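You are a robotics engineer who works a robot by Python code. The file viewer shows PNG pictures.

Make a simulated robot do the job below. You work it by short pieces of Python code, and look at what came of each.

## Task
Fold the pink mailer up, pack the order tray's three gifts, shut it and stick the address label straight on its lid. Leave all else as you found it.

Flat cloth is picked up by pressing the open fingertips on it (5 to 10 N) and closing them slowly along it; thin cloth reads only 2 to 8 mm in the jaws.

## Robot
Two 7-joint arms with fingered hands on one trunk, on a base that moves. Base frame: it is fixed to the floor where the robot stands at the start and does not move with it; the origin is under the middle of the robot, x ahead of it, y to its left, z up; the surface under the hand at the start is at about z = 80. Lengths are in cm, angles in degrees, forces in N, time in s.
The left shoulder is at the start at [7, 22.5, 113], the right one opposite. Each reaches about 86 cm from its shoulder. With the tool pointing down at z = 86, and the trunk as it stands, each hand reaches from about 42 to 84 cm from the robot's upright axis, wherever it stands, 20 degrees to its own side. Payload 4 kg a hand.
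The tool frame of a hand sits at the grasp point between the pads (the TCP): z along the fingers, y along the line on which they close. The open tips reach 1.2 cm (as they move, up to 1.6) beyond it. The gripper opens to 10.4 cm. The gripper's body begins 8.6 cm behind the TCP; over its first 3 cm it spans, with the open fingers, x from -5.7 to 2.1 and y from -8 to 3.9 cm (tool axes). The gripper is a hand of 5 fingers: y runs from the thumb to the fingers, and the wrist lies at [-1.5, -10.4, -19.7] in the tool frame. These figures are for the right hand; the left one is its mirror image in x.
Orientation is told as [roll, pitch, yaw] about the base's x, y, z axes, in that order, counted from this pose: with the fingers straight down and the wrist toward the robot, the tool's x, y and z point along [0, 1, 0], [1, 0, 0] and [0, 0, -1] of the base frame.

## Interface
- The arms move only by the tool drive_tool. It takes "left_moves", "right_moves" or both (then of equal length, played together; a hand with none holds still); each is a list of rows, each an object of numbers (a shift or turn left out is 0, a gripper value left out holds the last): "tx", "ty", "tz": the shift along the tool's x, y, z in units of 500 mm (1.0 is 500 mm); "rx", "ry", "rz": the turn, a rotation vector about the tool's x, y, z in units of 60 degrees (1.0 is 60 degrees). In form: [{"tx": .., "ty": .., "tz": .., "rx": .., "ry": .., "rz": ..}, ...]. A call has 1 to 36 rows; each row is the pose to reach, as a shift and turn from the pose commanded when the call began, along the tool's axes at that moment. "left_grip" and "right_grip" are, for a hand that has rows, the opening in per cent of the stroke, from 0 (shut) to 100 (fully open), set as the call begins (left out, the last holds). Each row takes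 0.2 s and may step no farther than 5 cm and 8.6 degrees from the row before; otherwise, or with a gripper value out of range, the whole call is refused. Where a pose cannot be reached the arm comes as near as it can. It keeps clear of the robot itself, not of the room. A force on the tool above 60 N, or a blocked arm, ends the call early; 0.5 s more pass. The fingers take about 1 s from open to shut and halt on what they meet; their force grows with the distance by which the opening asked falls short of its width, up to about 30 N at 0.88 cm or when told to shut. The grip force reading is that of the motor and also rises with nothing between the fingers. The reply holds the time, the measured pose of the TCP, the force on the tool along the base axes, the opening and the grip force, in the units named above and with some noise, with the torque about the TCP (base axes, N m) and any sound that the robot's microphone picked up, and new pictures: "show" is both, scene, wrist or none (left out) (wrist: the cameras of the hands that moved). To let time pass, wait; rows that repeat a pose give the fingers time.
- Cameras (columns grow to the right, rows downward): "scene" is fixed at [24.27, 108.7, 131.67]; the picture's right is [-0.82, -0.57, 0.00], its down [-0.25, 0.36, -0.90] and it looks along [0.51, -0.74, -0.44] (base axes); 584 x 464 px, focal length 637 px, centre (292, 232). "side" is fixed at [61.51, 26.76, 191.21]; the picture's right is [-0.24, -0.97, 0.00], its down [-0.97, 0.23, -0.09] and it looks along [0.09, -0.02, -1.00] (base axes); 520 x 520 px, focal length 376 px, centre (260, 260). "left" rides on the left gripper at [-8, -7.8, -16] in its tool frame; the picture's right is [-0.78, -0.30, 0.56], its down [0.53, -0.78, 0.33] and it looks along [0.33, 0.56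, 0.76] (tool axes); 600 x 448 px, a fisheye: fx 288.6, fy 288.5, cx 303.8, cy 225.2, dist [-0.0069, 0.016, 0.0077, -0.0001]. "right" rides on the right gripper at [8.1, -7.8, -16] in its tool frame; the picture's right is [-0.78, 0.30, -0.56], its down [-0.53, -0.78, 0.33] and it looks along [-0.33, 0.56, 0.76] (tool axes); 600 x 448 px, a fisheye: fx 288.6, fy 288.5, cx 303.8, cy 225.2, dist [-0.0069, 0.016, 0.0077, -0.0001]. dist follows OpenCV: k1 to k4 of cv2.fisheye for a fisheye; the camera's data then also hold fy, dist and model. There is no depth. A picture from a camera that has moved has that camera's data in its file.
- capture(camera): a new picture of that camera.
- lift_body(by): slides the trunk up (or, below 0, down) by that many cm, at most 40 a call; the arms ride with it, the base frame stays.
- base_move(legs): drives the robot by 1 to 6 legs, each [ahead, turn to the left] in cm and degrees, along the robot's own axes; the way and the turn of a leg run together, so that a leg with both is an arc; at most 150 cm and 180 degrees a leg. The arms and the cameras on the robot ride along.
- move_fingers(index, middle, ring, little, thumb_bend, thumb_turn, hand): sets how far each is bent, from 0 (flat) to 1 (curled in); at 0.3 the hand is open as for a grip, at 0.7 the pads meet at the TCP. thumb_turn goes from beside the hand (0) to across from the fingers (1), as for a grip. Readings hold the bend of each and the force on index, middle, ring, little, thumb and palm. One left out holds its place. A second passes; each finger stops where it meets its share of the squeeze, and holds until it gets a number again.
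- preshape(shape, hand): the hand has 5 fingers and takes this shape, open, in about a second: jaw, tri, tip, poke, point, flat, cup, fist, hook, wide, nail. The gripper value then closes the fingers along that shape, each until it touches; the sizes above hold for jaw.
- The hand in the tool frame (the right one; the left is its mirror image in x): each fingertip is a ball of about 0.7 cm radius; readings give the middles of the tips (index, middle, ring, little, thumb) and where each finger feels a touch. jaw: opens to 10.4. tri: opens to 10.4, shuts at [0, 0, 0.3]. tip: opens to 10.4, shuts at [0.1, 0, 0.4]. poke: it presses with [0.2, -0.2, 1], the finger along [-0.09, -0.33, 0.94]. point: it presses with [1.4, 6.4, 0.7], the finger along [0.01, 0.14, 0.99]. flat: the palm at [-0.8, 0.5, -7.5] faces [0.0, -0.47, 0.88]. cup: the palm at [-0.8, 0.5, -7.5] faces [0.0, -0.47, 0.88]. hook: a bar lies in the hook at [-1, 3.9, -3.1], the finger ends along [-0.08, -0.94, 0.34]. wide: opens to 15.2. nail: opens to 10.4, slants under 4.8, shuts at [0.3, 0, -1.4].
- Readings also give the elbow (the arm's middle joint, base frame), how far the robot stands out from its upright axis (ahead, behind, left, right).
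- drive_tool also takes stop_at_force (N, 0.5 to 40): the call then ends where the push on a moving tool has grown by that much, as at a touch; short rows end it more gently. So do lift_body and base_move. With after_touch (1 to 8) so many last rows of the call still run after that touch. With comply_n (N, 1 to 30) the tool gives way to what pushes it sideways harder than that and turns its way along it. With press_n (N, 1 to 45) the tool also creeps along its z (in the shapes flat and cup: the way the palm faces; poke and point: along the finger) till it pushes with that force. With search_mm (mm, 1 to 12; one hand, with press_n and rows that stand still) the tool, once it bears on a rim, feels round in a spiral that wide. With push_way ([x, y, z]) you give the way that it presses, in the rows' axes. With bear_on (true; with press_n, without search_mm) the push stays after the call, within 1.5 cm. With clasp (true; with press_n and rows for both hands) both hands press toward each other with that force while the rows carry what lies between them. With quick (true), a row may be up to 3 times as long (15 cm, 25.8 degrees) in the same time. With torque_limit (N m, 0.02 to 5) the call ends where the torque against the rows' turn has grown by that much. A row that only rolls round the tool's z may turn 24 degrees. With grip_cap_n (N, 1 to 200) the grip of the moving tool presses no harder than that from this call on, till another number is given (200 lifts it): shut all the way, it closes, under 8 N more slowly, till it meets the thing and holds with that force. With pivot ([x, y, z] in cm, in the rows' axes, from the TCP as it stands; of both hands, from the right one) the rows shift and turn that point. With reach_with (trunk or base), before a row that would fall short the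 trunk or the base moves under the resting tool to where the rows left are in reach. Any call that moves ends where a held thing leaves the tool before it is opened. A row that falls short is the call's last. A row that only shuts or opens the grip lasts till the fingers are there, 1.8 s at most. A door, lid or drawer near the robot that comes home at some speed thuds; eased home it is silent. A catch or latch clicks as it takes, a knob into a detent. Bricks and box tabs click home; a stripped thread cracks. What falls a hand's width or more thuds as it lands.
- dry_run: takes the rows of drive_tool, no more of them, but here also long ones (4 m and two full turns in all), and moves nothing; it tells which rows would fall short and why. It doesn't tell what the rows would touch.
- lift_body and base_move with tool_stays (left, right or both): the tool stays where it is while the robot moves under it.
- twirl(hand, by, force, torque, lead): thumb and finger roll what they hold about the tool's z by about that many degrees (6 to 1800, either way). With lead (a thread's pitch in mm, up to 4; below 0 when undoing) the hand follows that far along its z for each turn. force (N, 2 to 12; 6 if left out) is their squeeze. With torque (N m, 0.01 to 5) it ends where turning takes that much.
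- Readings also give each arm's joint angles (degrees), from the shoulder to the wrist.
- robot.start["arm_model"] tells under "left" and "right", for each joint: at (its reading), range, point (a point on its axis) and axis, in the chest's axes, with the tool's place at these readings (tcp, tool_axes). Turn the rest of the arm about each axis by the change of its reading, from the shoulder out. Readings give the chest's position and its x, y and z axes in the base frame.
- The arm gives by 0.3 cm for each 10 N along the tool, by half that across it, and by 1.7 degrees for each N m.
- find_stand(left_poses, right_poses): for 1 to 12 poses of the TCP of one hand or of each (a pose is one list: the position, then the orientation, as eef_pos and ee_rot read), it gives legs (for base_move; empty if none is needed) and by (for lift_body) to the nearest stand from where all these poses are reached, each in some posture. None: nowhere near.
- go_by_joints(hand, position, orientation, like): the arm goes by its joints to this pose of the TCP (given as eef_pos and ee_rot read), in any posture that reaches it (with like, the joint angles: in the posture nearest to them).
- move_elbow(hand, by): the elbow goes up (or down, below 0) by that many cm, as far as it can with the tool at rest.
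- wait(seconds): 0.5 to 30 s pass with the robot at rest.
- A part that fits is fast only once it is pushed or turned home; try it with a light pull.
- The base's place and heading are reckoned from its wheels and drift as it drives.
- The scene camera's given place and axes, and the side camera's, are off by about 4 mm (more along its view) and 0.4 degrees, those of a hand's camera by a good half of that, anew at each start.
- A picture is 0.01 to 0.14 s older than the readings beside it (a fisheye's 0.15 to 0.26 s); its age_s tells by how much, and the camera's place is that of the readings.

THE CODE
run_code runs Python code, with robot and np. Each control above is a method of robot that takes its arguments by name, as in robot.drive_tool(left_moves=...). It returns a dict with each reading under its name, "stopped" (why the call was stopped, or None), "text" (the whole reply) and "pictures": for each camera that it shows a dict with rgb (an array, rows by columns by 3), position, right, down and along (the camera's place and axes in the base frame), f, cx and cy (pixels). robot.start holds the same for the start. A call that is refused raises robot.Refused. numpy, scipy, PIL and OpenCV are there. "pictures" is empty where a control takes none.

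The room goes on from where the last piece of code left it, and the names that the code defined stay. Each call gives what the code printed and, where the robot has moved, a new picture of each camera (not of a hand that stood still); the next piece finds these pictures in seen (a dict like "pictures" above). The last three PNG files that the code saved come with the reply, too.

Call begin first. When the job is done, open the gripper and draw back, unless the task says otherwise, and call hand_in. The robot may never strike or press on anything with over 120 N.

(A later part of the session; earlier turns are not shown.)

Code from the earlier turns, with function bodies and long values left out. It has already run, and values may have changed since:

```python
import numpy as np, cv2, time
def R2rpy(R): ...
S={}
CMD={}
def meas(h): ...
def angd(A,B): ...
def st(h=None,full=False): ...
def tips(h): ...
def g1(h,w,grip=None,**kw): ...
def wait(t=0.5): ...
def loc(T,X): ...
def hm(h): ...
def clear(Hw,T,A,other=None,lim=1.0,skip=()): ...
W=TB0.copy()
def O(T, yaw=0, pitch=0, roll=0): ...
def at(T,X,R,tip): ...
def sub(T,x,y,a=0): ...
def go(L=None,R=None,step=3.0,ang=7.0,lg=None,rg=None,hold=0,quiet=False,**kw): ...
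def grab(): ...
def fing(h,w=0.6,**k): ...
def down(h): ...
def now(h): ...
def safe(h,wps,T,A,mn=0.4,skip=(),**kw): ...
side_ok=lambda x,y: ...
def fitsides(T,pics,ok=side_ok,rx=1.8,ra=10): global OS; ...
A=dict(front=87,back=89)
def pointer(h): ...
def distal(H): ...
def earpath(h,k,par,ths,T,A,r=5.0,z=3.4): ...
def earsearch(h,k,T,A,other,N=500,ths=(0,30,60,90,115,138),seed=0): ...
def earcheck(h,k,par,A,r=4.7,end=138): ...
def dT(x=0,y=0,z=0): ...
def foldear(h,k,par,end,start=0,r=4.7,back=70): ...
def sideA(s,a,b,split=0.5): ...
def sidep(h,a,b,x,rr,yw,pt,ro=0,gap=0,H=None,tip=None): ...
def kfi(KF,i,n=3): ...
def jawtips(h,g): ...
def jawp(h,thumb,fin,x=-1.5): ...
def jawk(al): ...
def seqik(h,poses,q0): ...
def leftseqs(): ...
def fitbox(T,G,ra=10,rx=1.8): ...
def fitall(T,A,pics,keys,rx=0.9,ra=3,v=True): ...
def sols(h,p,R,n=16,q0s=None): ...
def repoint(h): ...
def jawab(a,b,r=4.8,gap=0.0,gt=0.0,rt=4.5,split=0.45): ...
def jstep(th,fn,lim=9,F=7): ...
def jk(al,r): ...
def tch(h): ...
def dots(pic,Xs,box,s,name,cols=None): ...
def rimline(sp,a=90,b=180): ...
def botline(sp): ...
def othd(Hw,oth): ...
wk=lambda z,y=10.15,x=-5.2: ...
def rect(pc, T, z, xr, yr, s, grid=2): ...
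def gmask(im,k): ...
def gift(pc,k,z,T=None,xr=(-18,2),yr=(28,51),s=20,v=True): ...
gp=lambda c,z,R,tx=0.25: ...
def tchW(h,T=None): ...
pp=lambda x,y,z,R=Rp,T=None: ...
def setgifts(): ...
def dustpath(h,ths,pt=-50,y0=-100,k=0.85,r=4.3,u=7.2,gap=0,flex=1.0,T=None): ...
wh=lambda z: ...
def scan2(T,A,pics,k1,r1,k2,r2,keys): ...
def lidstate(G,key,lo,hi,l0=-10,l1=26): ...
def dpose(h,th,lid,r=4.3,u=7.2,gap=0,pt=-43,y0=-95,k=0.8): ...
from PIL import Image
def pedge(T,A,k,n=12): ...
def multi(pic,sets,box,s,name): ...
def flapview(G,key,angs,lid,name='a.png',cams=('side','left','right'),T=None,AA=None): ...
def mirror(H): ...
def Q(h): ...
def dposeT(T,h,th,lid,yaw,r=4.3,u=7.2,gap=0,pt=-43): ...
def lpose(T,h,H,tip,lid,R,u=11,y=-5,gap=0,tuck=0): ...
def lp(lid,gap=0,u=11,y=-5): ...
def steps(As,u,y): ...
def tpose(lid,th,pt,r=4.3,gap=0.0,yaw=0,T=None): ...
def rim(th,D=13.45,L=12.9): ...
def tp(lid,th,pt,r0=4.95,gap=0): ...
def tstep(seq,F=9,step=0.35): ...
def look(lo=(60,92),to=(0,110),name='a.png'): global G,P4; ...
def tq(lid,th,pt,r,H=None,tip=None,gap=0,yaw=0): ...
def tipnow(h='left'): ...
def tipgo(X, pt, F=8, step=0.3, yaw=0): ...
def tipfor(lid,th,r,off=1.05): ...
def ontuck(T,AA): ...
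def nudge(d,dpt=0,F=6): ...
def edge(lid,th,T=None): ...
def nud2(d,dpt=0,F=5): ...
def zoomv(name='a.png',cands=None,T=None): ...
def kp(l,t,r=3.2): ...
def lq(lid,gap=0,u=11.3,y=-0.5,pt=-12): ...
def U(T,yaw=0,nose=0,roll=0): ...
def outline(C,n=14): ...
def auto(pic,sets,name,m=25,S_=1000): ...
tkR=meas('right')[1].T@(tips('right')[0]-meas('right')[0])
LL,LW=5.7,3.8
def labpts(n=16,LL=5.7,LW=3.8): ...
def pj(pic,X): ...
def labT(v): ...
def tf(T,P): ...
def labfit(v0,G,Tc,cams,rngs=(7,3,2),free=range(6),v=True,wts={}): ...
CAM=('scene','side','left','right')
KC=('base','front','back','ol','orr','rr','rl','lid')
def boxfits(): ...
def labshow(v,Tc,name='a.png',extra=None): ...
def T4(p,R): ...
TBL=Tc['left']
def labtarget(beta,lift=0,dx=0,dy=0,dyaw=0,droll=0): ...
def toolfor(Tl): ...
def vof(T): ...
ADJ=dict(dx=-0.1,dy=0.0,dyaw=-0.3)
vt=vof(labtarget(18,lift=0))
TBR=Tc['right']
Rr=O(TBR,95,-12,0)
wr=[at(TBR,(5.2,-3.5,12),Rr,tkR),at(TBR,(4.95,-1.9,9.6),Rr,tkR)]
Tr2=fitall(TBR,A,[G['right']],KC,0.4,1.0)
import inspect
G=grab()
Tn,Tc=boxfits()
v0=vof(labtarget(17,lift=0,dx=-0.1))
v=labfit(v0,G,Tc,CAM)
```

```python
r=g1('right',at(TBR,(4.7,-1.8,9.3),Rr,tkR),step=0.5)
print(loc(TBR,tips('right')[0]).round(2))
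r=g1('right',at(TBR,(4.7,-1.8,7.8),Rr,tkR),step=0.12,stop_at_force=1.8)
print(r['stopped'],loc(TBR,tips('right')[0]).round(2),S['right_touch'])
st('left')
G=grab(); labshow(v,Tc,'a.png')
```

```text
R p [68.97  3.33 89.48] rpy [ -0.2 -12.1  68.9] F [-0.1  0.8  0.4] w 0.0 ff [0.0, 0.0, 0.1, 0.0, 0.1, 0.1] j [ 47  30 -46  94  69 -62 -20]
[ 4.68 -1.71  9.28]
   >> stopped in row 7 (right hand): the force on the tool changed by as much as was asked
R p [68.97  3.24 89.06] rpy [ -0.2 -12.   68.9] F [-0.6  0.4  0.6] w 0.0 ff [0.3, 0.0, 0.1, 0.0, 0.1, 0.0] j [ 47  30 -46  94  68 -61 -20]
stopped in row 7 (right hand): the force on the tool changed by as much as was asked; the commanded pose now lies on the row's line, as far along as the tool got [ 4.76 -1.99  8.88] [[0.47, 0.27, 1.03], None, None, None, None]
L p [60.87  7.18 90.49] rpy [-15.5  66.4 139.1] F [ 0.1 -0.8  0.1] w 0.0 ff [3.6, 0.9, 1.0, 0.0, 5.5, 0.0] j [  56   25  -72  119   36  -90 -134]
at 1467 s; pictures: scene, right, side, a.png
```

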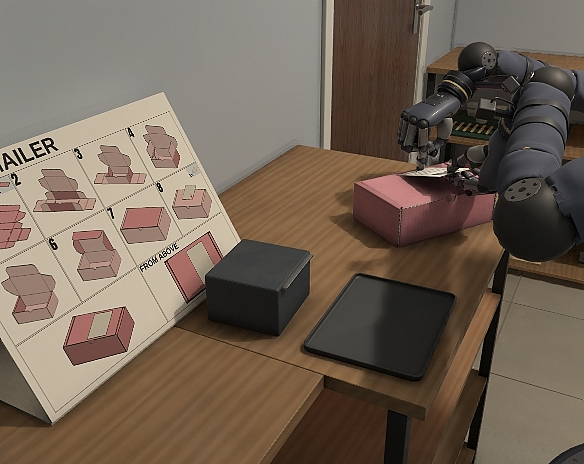

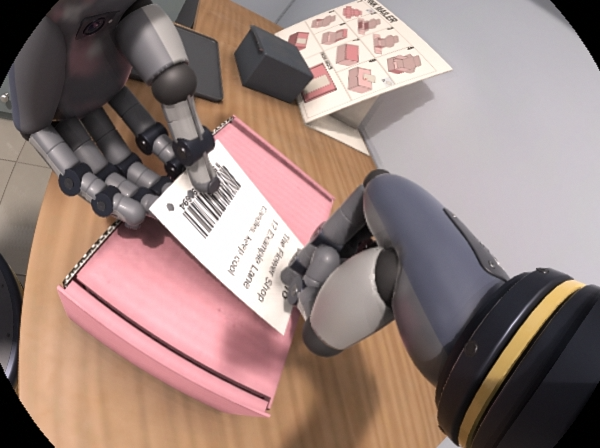

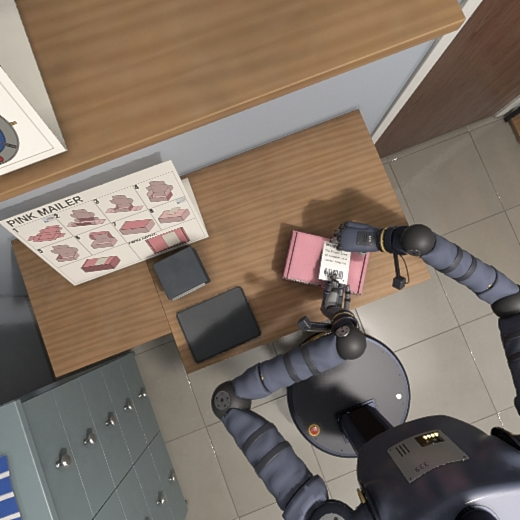

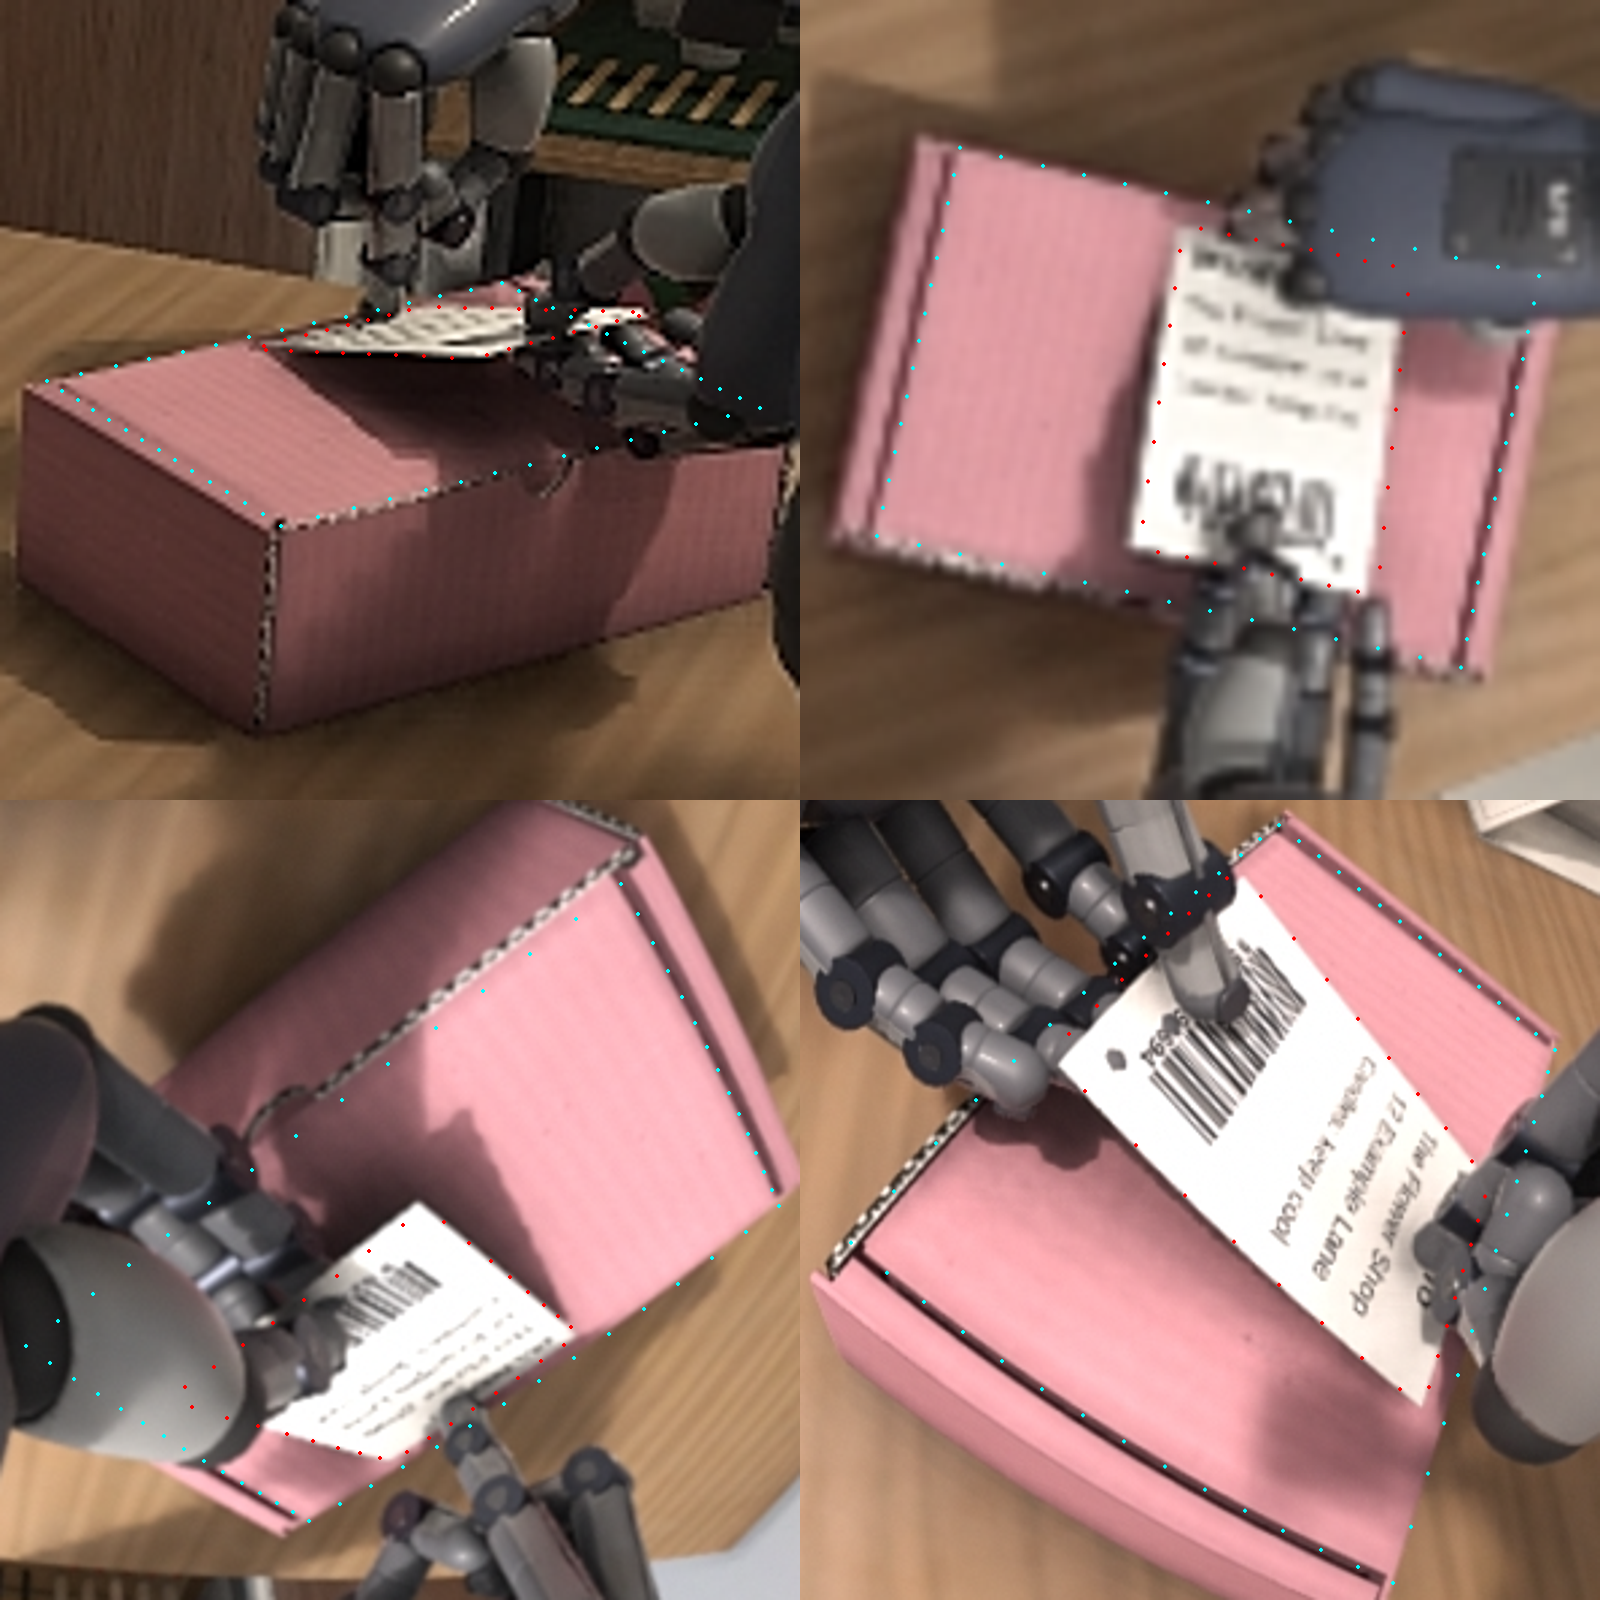

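```python
r=go(R=(None,None),hold=6,press_n=3,bear_on=True,push_way=down('right'))
print(r['stopped'],loc(TBR,tips('right')[0]).round(2),S['right_touch'])
wait(0.6); st('right'); st('left')
print(r['text'][-900:])
G=grab(); Tn,Tc=boxfits(); v=labfit(v,G,Tc,CAM); labshow(v,Tc,'a.png')
```

```text
R p [69.    3.26 89.06] rpy [ -0.3 -12.2  68.9] F [ 1.6 -1.3  3.4] w 0.0 ff [3.1, 0.0, 0.0, 0.0, 0.1, 0.1] j [ 47  30 -46  94  68 -61 -20]
None [ 4.79 -1.73  8.78] [[0.48, 0.51, 1.16], None, None, None, None]
R p [69.02  3.28 89.06] rpy [  0.1 -11.9  68.9] F [ 1.3 -0.1  2.8] w 0.0 ff [2.8, 0.1, 0.0, 0.1, 0.0, 0.1] j [ 47  30 -46  93  69 -61 -20]
L p [60.85  7.18 90.49] rpy [-15.5  66.4 139.1] F [-0.4  0.4 -1.3] w 0.0 ff [3.9, 1.0, 1.1, 0.0, 5.5, 0.1] j [  56   25  -72  119   36  -90 -134]
: [-0.3, -12.2, 68.9]
right_force: [1.6, -1.3, 3.4]
right_mean force: [0.5, -0.26, 2.64]
right_still pressing with: 3
right_torque: [0.04, -0.02, -0.03]
right_gripper_width: 0.0
right_grasp_force: 0.0
right_shape: poke
right_bend: [0.71, 0.93, 0.95, 0.96, 1.0, 1.0]
right_finger forces: [3.1, 0.0, 0.0, 0.0, 0.1, 0.1]
right_fingertips: [[0.23, 0.1, 0.31], [-0.85, -0.32, -4.72], [-2.49, -0.67, -5.54], [-3.69, -0.79, -6.11], [0.52, -0.34, -4.1]]
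right_touch: [[0.48, 0.51, 1.16], -, -, -, -]
right_joint angles: [46.8, 29.7, -45.7, 93.6, 68.4, -60.9, -20.2]
right_elbow: [45.02, -32.49, 97.6]
right joints allow a turn about the tool's z of: [110.0, -150.0]
trunk travel left (down, up): [-66.4, 27.6]
robot x, y, heading: [10.78, 0.52, 7.6]
stands out: [63.5, 27.0, 41.8, 45.6]
chest position: [10.96, 0.65, 116.93]
chest axes: [[0.9915, 0.1301, 0.0001], [-0.1301, 0.9915, 0.0], [-0.0001, 0.0, 1.0]]
  fitall W [-2.63  3.9 ] -34.13 score 936 -> 963
  fitall W [-2.91  4.52] -34.8 score 222 -> 239
  fitall W [-3.2   4.01] -33.79 score 195 -> 209
  fitall W [-2.36  3.72] -34.24 score 277 -> 298
  fitall W [-3.15  4.09] -34.24 score 270 -> 325
  label ('scene', 'side', 'left', 'right') [ 0.44 -1.88  9.06 -0.22 17.44  1.39] n 152 rms 0.72
at 1470 s; pictures: scene, side, a.png
```

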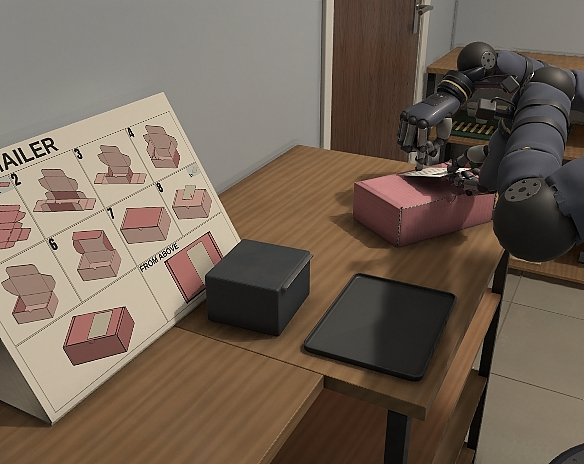

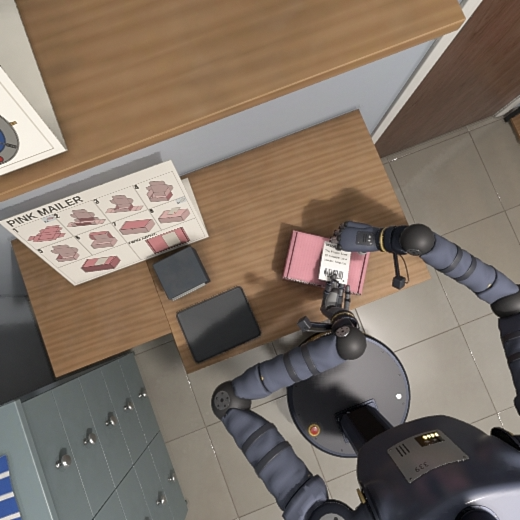

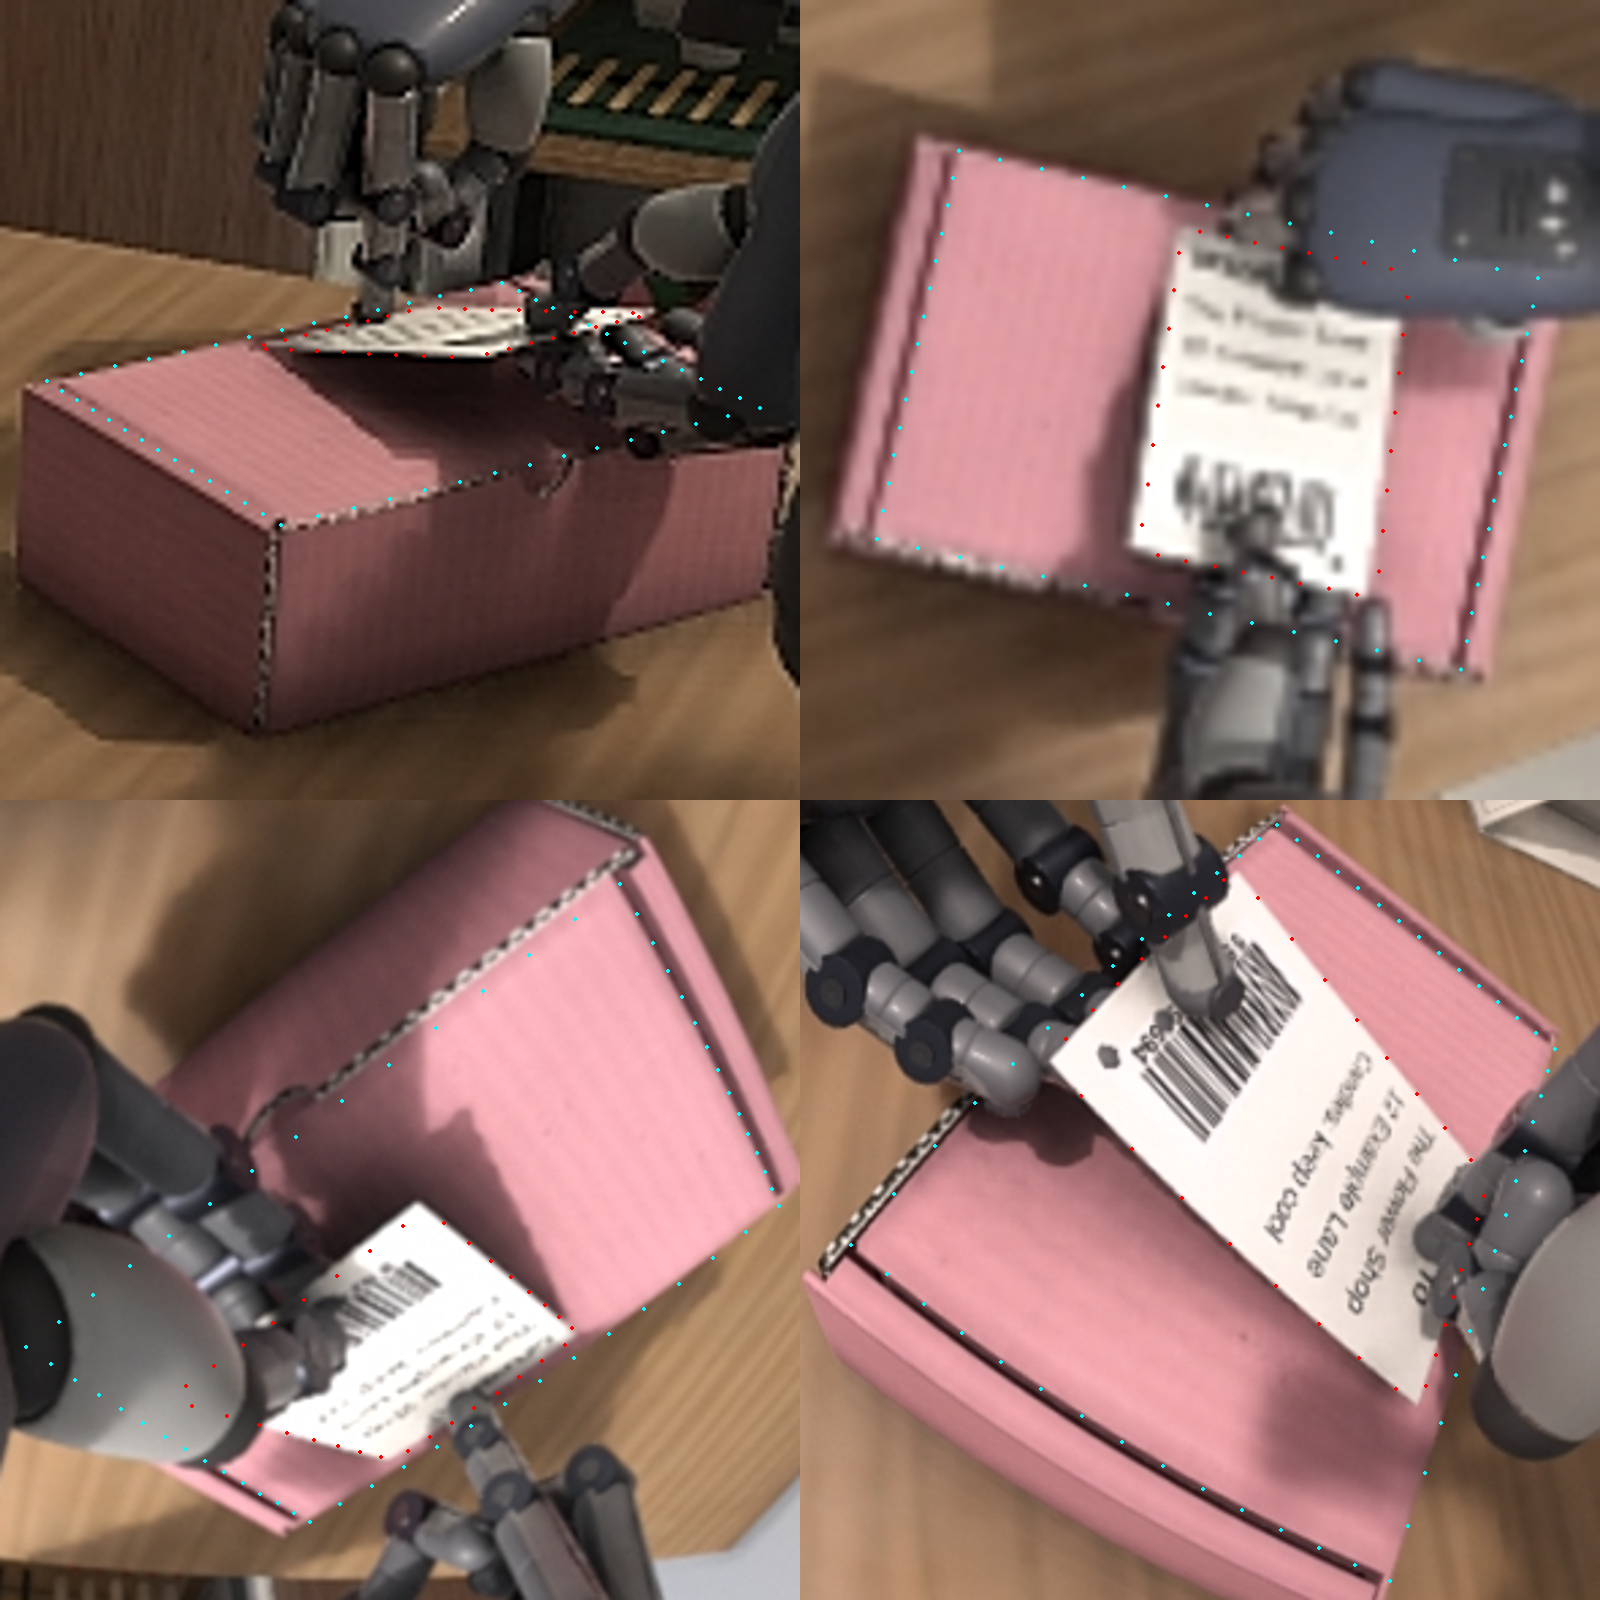

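```python
print(S['left_bend'],S['left_fingertips'])
b=S['left_bend']
r=fing('left',thumb_bend=max(0.3,b[4]-0.2))
print(S['left_bend'],S['left_fingertips'],S['left_touch']); st('left'); st('right')
print(np.array([loc(TBL,t) for t in tips('left')]).round(2))
G=grab(); v=labfit(v,G,Tc,CAM); labshow(v,Tc,'a.png')
```

```text
[0.7, 0.71, 0.71, 0.72, 0.7, 1.0] [[-0.64, 0.39, 0.37], [1.14, 0.35, 0.43], [2.83, 0.25, 0.06], [4.14, 0.16, -1.18], [0.06, -0.74, 0.21]]
[0.67, 0.71, 0.71, 0.72, 0.58, 1.0] [[-0.58, 0.51, 0.51], [1.15, 0.38, 0.42], [2.83, 0.25, 0.06], [4.14, 0.16, -1.18], [0.28, -3.34, 0.22]] [[-0.74, -0.05, 0.41], None, None, None, None]
L p [60.86  7.17 90.5 ] rpy [-15.5  66.4 139.2] F [ 0.6 -0.6 -0.5] w 2.53 ff [0.4, 0.2, 0.3, 0.1, 0.0, 0.1] j [  56   25  -72  119   36  -90 -134]
R p [69.    3.28 89.06] rpy [  0.1 -11.9  68.9] F [ 0.1 -0.1  5.2] w 0.0 ff [4.4, 0.0, 0.0, 0.1, 0.1, 0.1] j [ 47  30 -46  93  69 -61 -20]
[[-4.78 -1.46  9.9 ]
 [-4.82 -3.19  9.87]
 [-5.12 -4.89  9.94]
 [-6.24 -6.24 10.37]
 [-3.56 -2.71 13.45]]
  label ('scene', 'side', 'left', 'right') [ 0.44 -1.92  9.09  0.16 17.95  1.5 ] n 151 rms 0.78
at 1472 s; pictures: scene, left, side, a.png
```

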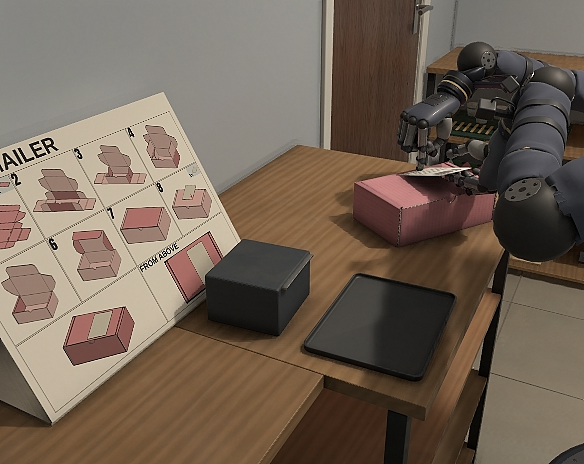

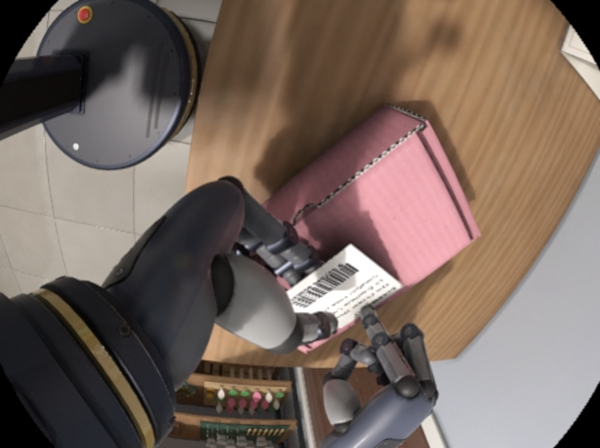

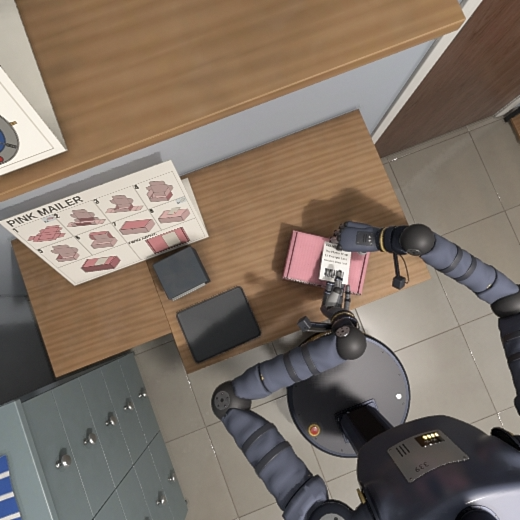

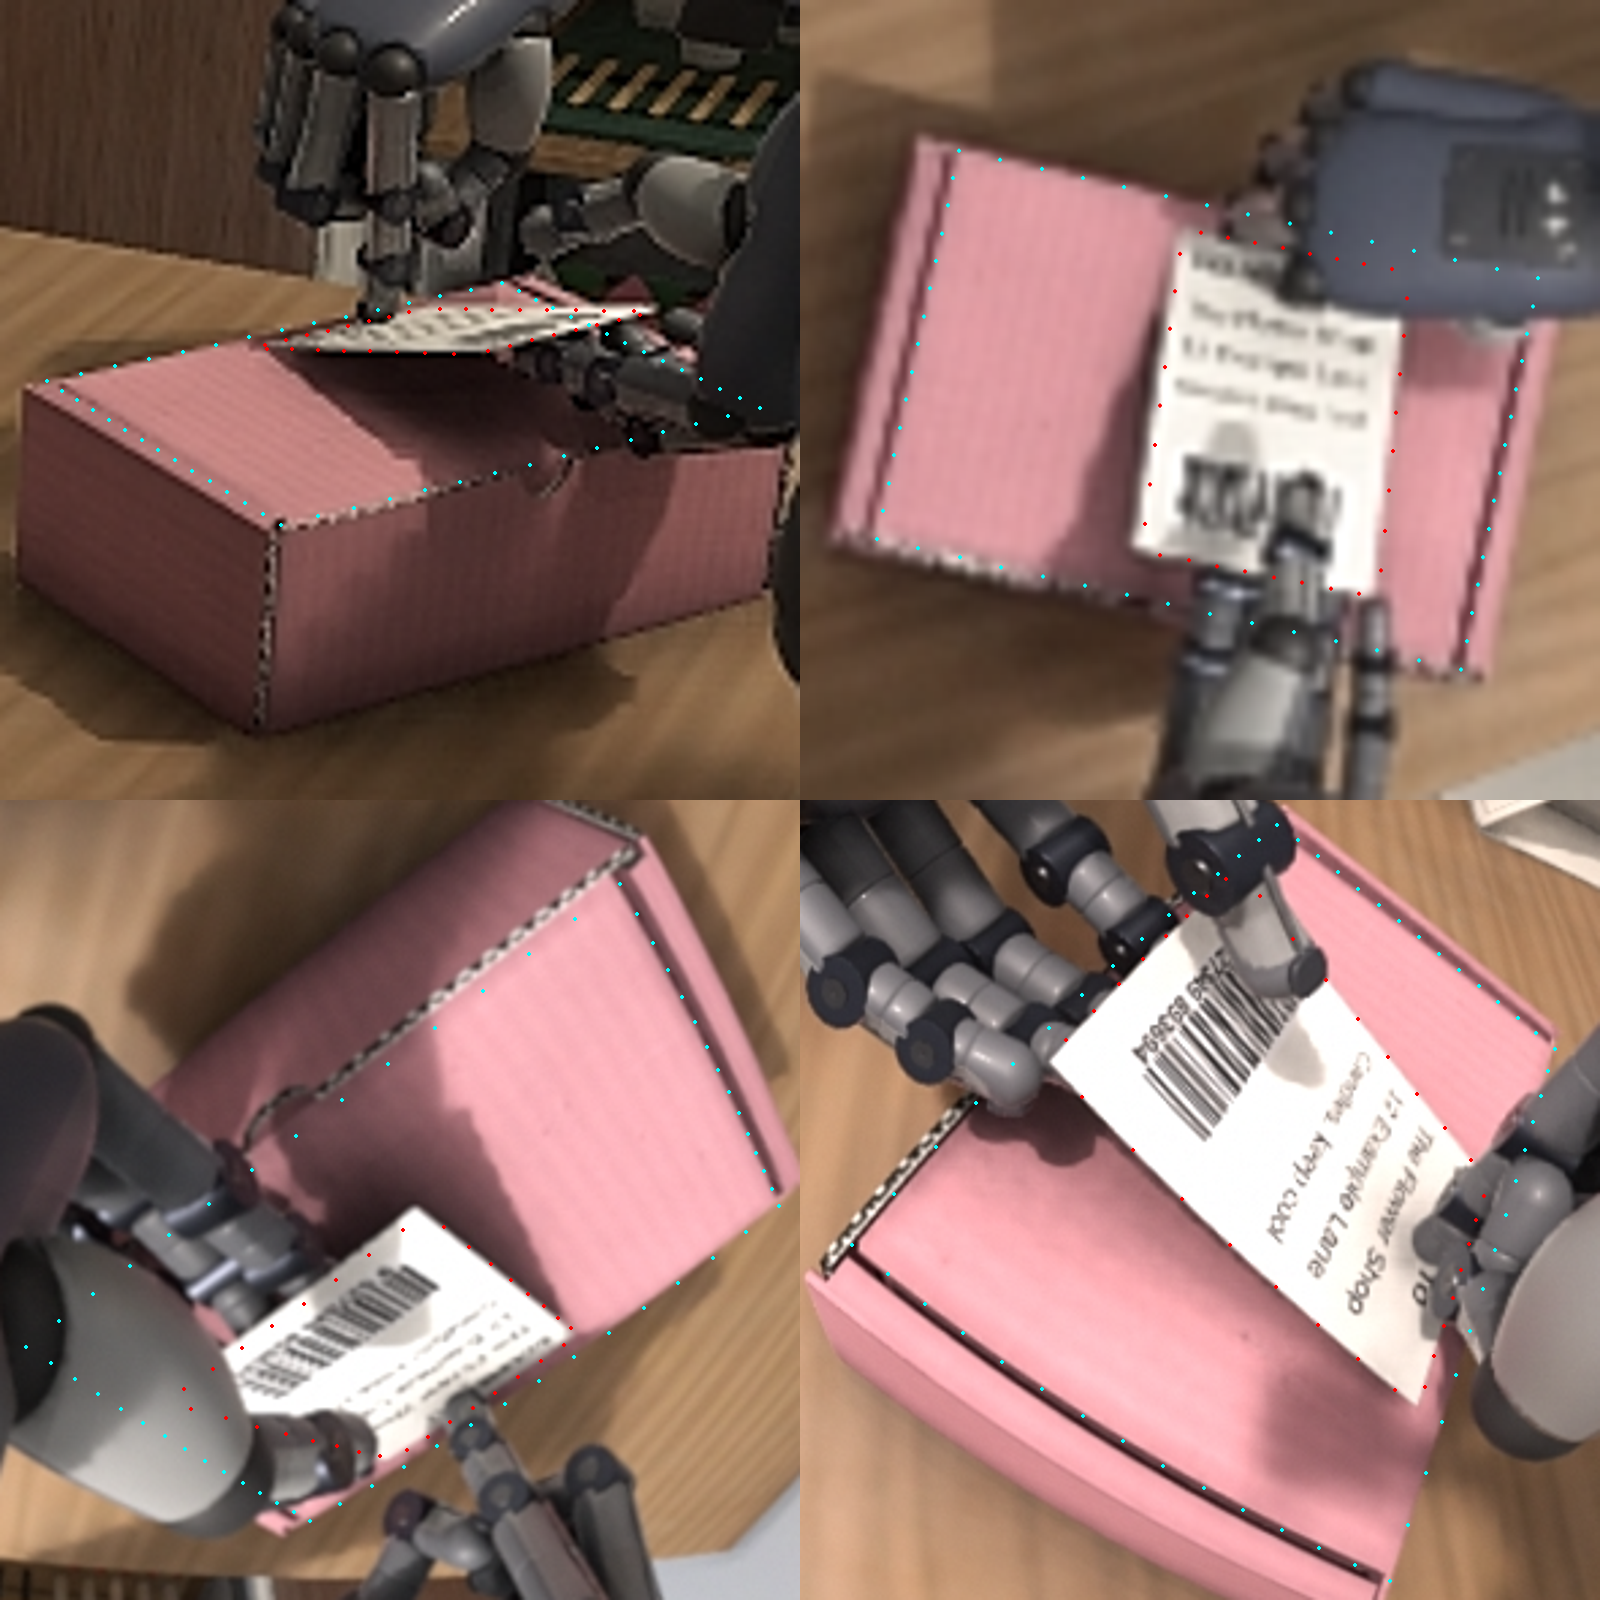

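```python
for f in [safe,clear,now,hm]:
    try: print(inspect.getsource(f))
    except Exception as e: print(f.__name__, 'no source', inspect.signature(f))
p0,R0=CMD['left']
def sh(d): return (p0+TBL[:3,:3]@np.array(d,float),R0)
wps=[sh((-0.8,0,-0.5)),sh((-1.6,0,-1.1)),sh((-2.6,0,-1.4)),sh((-4,0,-1.2))]
print(safe('left',wps,TBL,A,0.2))
```

```text
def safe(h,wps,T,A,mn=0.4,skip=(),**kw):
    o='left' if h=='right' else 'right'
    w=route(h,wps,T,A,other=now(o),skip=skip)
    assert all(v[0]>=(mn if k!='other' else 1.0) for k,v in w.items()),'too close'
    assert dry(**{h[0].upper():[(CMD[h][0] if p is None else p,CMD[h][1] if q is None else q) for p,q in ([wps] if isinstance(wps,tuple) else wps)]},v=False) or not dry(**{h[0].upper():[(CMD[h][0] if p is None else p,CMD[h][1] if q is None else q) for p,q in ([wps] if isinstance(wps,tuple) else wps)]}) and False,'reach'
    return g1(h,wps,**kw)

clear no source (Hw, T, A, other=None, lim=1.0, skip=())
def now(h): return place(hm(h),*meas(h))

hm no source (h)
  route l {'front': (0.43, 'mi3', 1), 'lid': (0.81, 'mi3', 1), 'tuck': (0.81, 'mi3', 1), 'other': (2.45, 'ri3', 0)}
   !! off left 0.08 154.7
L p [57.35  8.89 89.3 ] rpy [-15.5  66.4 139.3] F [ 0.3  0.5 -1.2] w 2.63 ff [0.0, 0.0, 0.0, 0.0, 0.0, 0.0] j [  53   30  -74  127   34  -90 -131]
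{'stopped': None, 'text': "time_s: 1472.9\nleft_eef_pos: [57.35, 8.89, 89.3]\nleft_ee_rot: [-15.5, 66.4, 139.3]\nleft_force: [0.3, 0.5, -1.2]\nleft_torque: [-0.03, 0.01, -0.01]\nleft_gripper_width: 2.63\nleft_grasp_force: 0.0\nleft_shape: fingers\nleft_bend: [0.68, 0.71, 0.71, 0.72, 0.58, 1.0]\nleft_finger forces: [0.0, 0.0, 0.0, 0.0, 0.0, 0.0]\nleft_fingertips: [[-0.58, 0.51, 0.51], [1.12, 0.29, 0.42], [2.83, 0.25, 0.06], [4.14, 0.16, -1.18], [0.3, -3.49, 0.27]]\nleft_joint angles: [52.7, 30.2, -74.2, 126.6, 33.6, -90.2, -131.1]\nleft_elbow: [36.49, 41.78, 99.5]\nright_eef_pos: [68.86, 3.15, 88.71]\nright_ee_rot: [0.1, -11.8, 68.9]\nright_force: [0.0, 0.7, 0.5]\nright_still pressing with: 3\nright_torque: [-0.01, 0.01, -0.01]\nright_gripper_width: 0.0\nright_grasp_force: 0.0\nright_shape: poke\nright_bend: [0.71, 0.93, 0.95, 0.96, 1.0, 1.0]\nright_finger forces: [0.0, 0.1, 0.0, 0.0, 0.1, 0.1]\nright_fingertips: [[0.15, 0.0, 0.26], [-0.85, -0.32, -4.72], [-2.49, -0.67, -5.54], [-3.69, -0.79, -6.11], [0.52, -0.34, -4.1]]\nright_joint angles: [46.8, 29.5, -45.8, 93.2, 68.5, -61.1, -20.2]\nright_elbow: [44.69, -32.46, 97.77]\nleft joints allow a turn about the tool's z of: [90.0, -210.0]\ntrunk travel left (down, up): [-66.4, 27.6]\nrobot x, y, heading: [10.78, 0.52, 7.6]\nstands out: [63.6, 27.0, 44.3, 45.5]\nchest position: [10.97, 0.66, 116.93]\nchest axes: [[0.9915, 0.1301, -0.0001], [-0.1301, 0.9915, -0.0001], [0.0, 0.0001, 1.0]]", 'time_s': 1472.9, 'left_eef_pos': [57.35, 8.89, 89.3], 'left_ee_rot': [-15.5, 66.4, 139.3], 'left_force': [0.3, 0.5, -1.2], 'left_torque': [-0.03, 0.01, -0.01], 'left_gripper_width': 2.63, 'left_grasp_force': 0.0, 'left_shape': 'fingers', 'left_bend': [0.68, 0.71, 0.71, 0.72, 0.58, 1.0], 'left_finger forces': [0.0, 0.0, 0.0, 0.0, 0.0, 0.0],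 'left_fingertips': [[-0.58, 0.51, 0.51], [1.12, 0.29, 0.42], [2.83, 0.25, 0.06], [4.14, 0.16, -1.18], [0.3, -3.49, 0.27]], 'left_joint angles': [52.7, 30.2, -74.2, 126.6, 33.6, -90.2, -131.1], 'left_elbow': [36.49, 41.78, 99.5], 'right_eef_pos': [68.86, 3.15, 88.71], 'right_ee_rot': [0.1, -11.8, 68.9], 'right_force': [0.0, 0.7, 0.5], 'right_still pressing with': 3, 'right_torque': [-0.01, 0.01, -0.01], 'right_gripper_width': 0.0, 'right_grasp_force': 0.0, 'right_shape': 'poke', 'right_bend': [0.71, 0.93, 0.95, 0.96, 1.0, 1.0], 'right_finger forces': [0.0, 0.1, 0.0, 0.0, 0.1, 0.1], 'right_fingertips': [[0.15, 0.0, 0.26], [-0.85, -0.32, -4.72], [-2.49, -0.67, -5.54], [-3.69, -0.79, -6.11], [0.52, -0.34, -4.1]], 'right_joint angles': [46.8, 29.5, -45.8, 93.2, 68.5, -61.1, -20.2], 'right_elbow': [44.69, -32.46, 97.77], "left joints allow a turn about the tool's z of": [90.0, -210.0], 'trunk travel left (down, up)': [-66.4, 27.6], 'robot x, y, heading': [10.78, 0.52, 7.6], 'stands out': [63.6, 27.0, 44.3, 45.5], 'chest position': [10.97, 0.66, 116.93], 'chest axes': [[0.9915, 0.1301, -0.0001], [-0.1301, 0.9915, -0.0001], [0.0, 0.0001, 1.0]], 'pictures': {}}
at 1473 s; pictures: scene, left, side
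```

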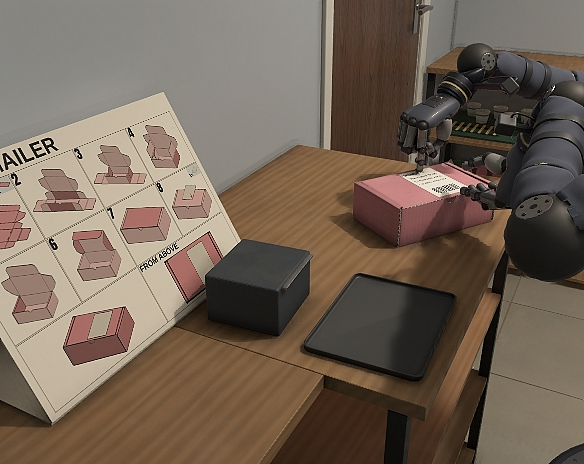

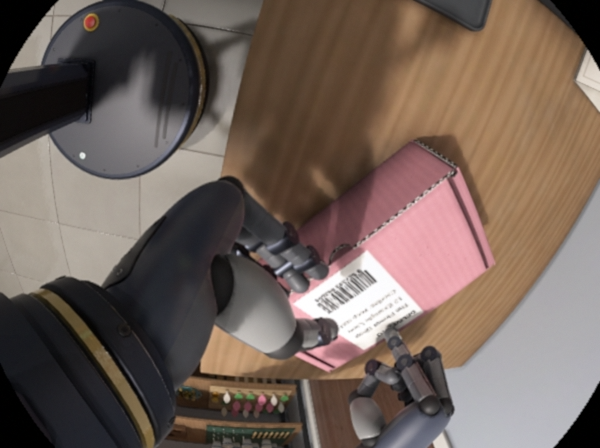

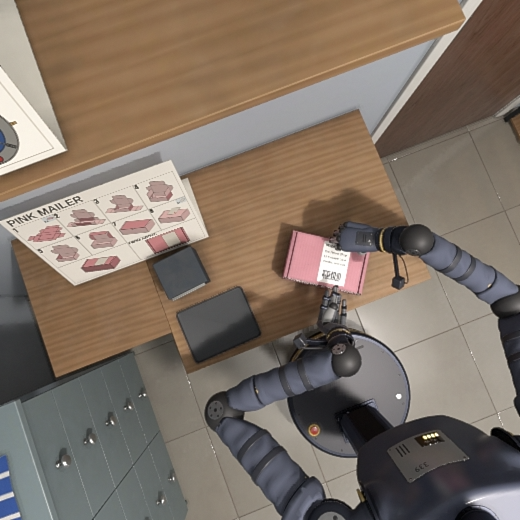

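```python
wait(0.8); st('right'); st('left')
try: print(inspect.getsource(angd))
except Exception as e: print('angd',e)
print(angd(R0,meas('left')[1]), np.linalg.det(R0), R0.round(3), meas('left')[1].round(3))
G=grab(); Tn,Tc=boxfits()
v=labfit([0.4,-1.9,7.3,0,0,1],G,Tc,CAM,free=[0,1,2,5])
for c in CAM: labfit(v,G,Tc,[c],free=[0,1,5])
labshow(v,Tc,'a.png')
```

```text
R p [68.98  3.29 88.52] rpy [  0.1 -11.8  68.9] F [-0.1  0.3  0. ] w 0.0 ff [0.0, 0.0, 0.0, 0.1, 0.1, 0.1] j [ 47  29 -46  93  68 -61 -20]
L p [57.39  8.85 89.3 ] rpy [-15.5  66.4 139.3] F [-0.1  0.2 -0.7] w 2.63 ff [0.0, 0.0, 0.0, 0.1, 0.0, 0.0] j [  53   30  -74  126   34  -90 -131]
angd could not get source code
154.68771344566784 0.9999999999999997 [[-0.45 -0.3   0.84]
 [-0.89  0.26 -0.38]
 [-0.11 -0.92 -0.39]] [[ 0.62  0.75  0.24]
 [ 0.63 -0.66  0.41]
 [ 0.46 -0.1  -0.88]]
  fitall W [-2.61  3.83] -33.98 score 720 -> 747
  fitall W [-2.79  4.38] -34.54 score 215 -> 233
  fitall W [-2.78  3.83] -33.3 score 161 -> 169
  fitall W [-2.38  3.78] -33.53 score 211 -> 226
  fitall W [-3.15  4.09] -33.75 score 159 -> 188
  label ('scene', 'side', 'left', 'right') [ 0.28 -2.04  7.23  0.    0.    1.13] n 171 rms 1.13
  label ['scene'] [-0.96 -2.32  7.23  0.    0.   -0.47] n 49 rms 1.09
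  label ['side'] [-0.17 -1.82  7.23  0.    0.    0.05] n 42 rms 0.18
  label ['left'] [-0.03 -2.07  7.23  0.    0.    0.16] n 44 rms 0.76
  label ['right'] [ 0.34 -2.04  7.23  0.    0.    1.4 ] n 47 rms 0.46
at 1474 s; pictures: scene, side, a.png
```

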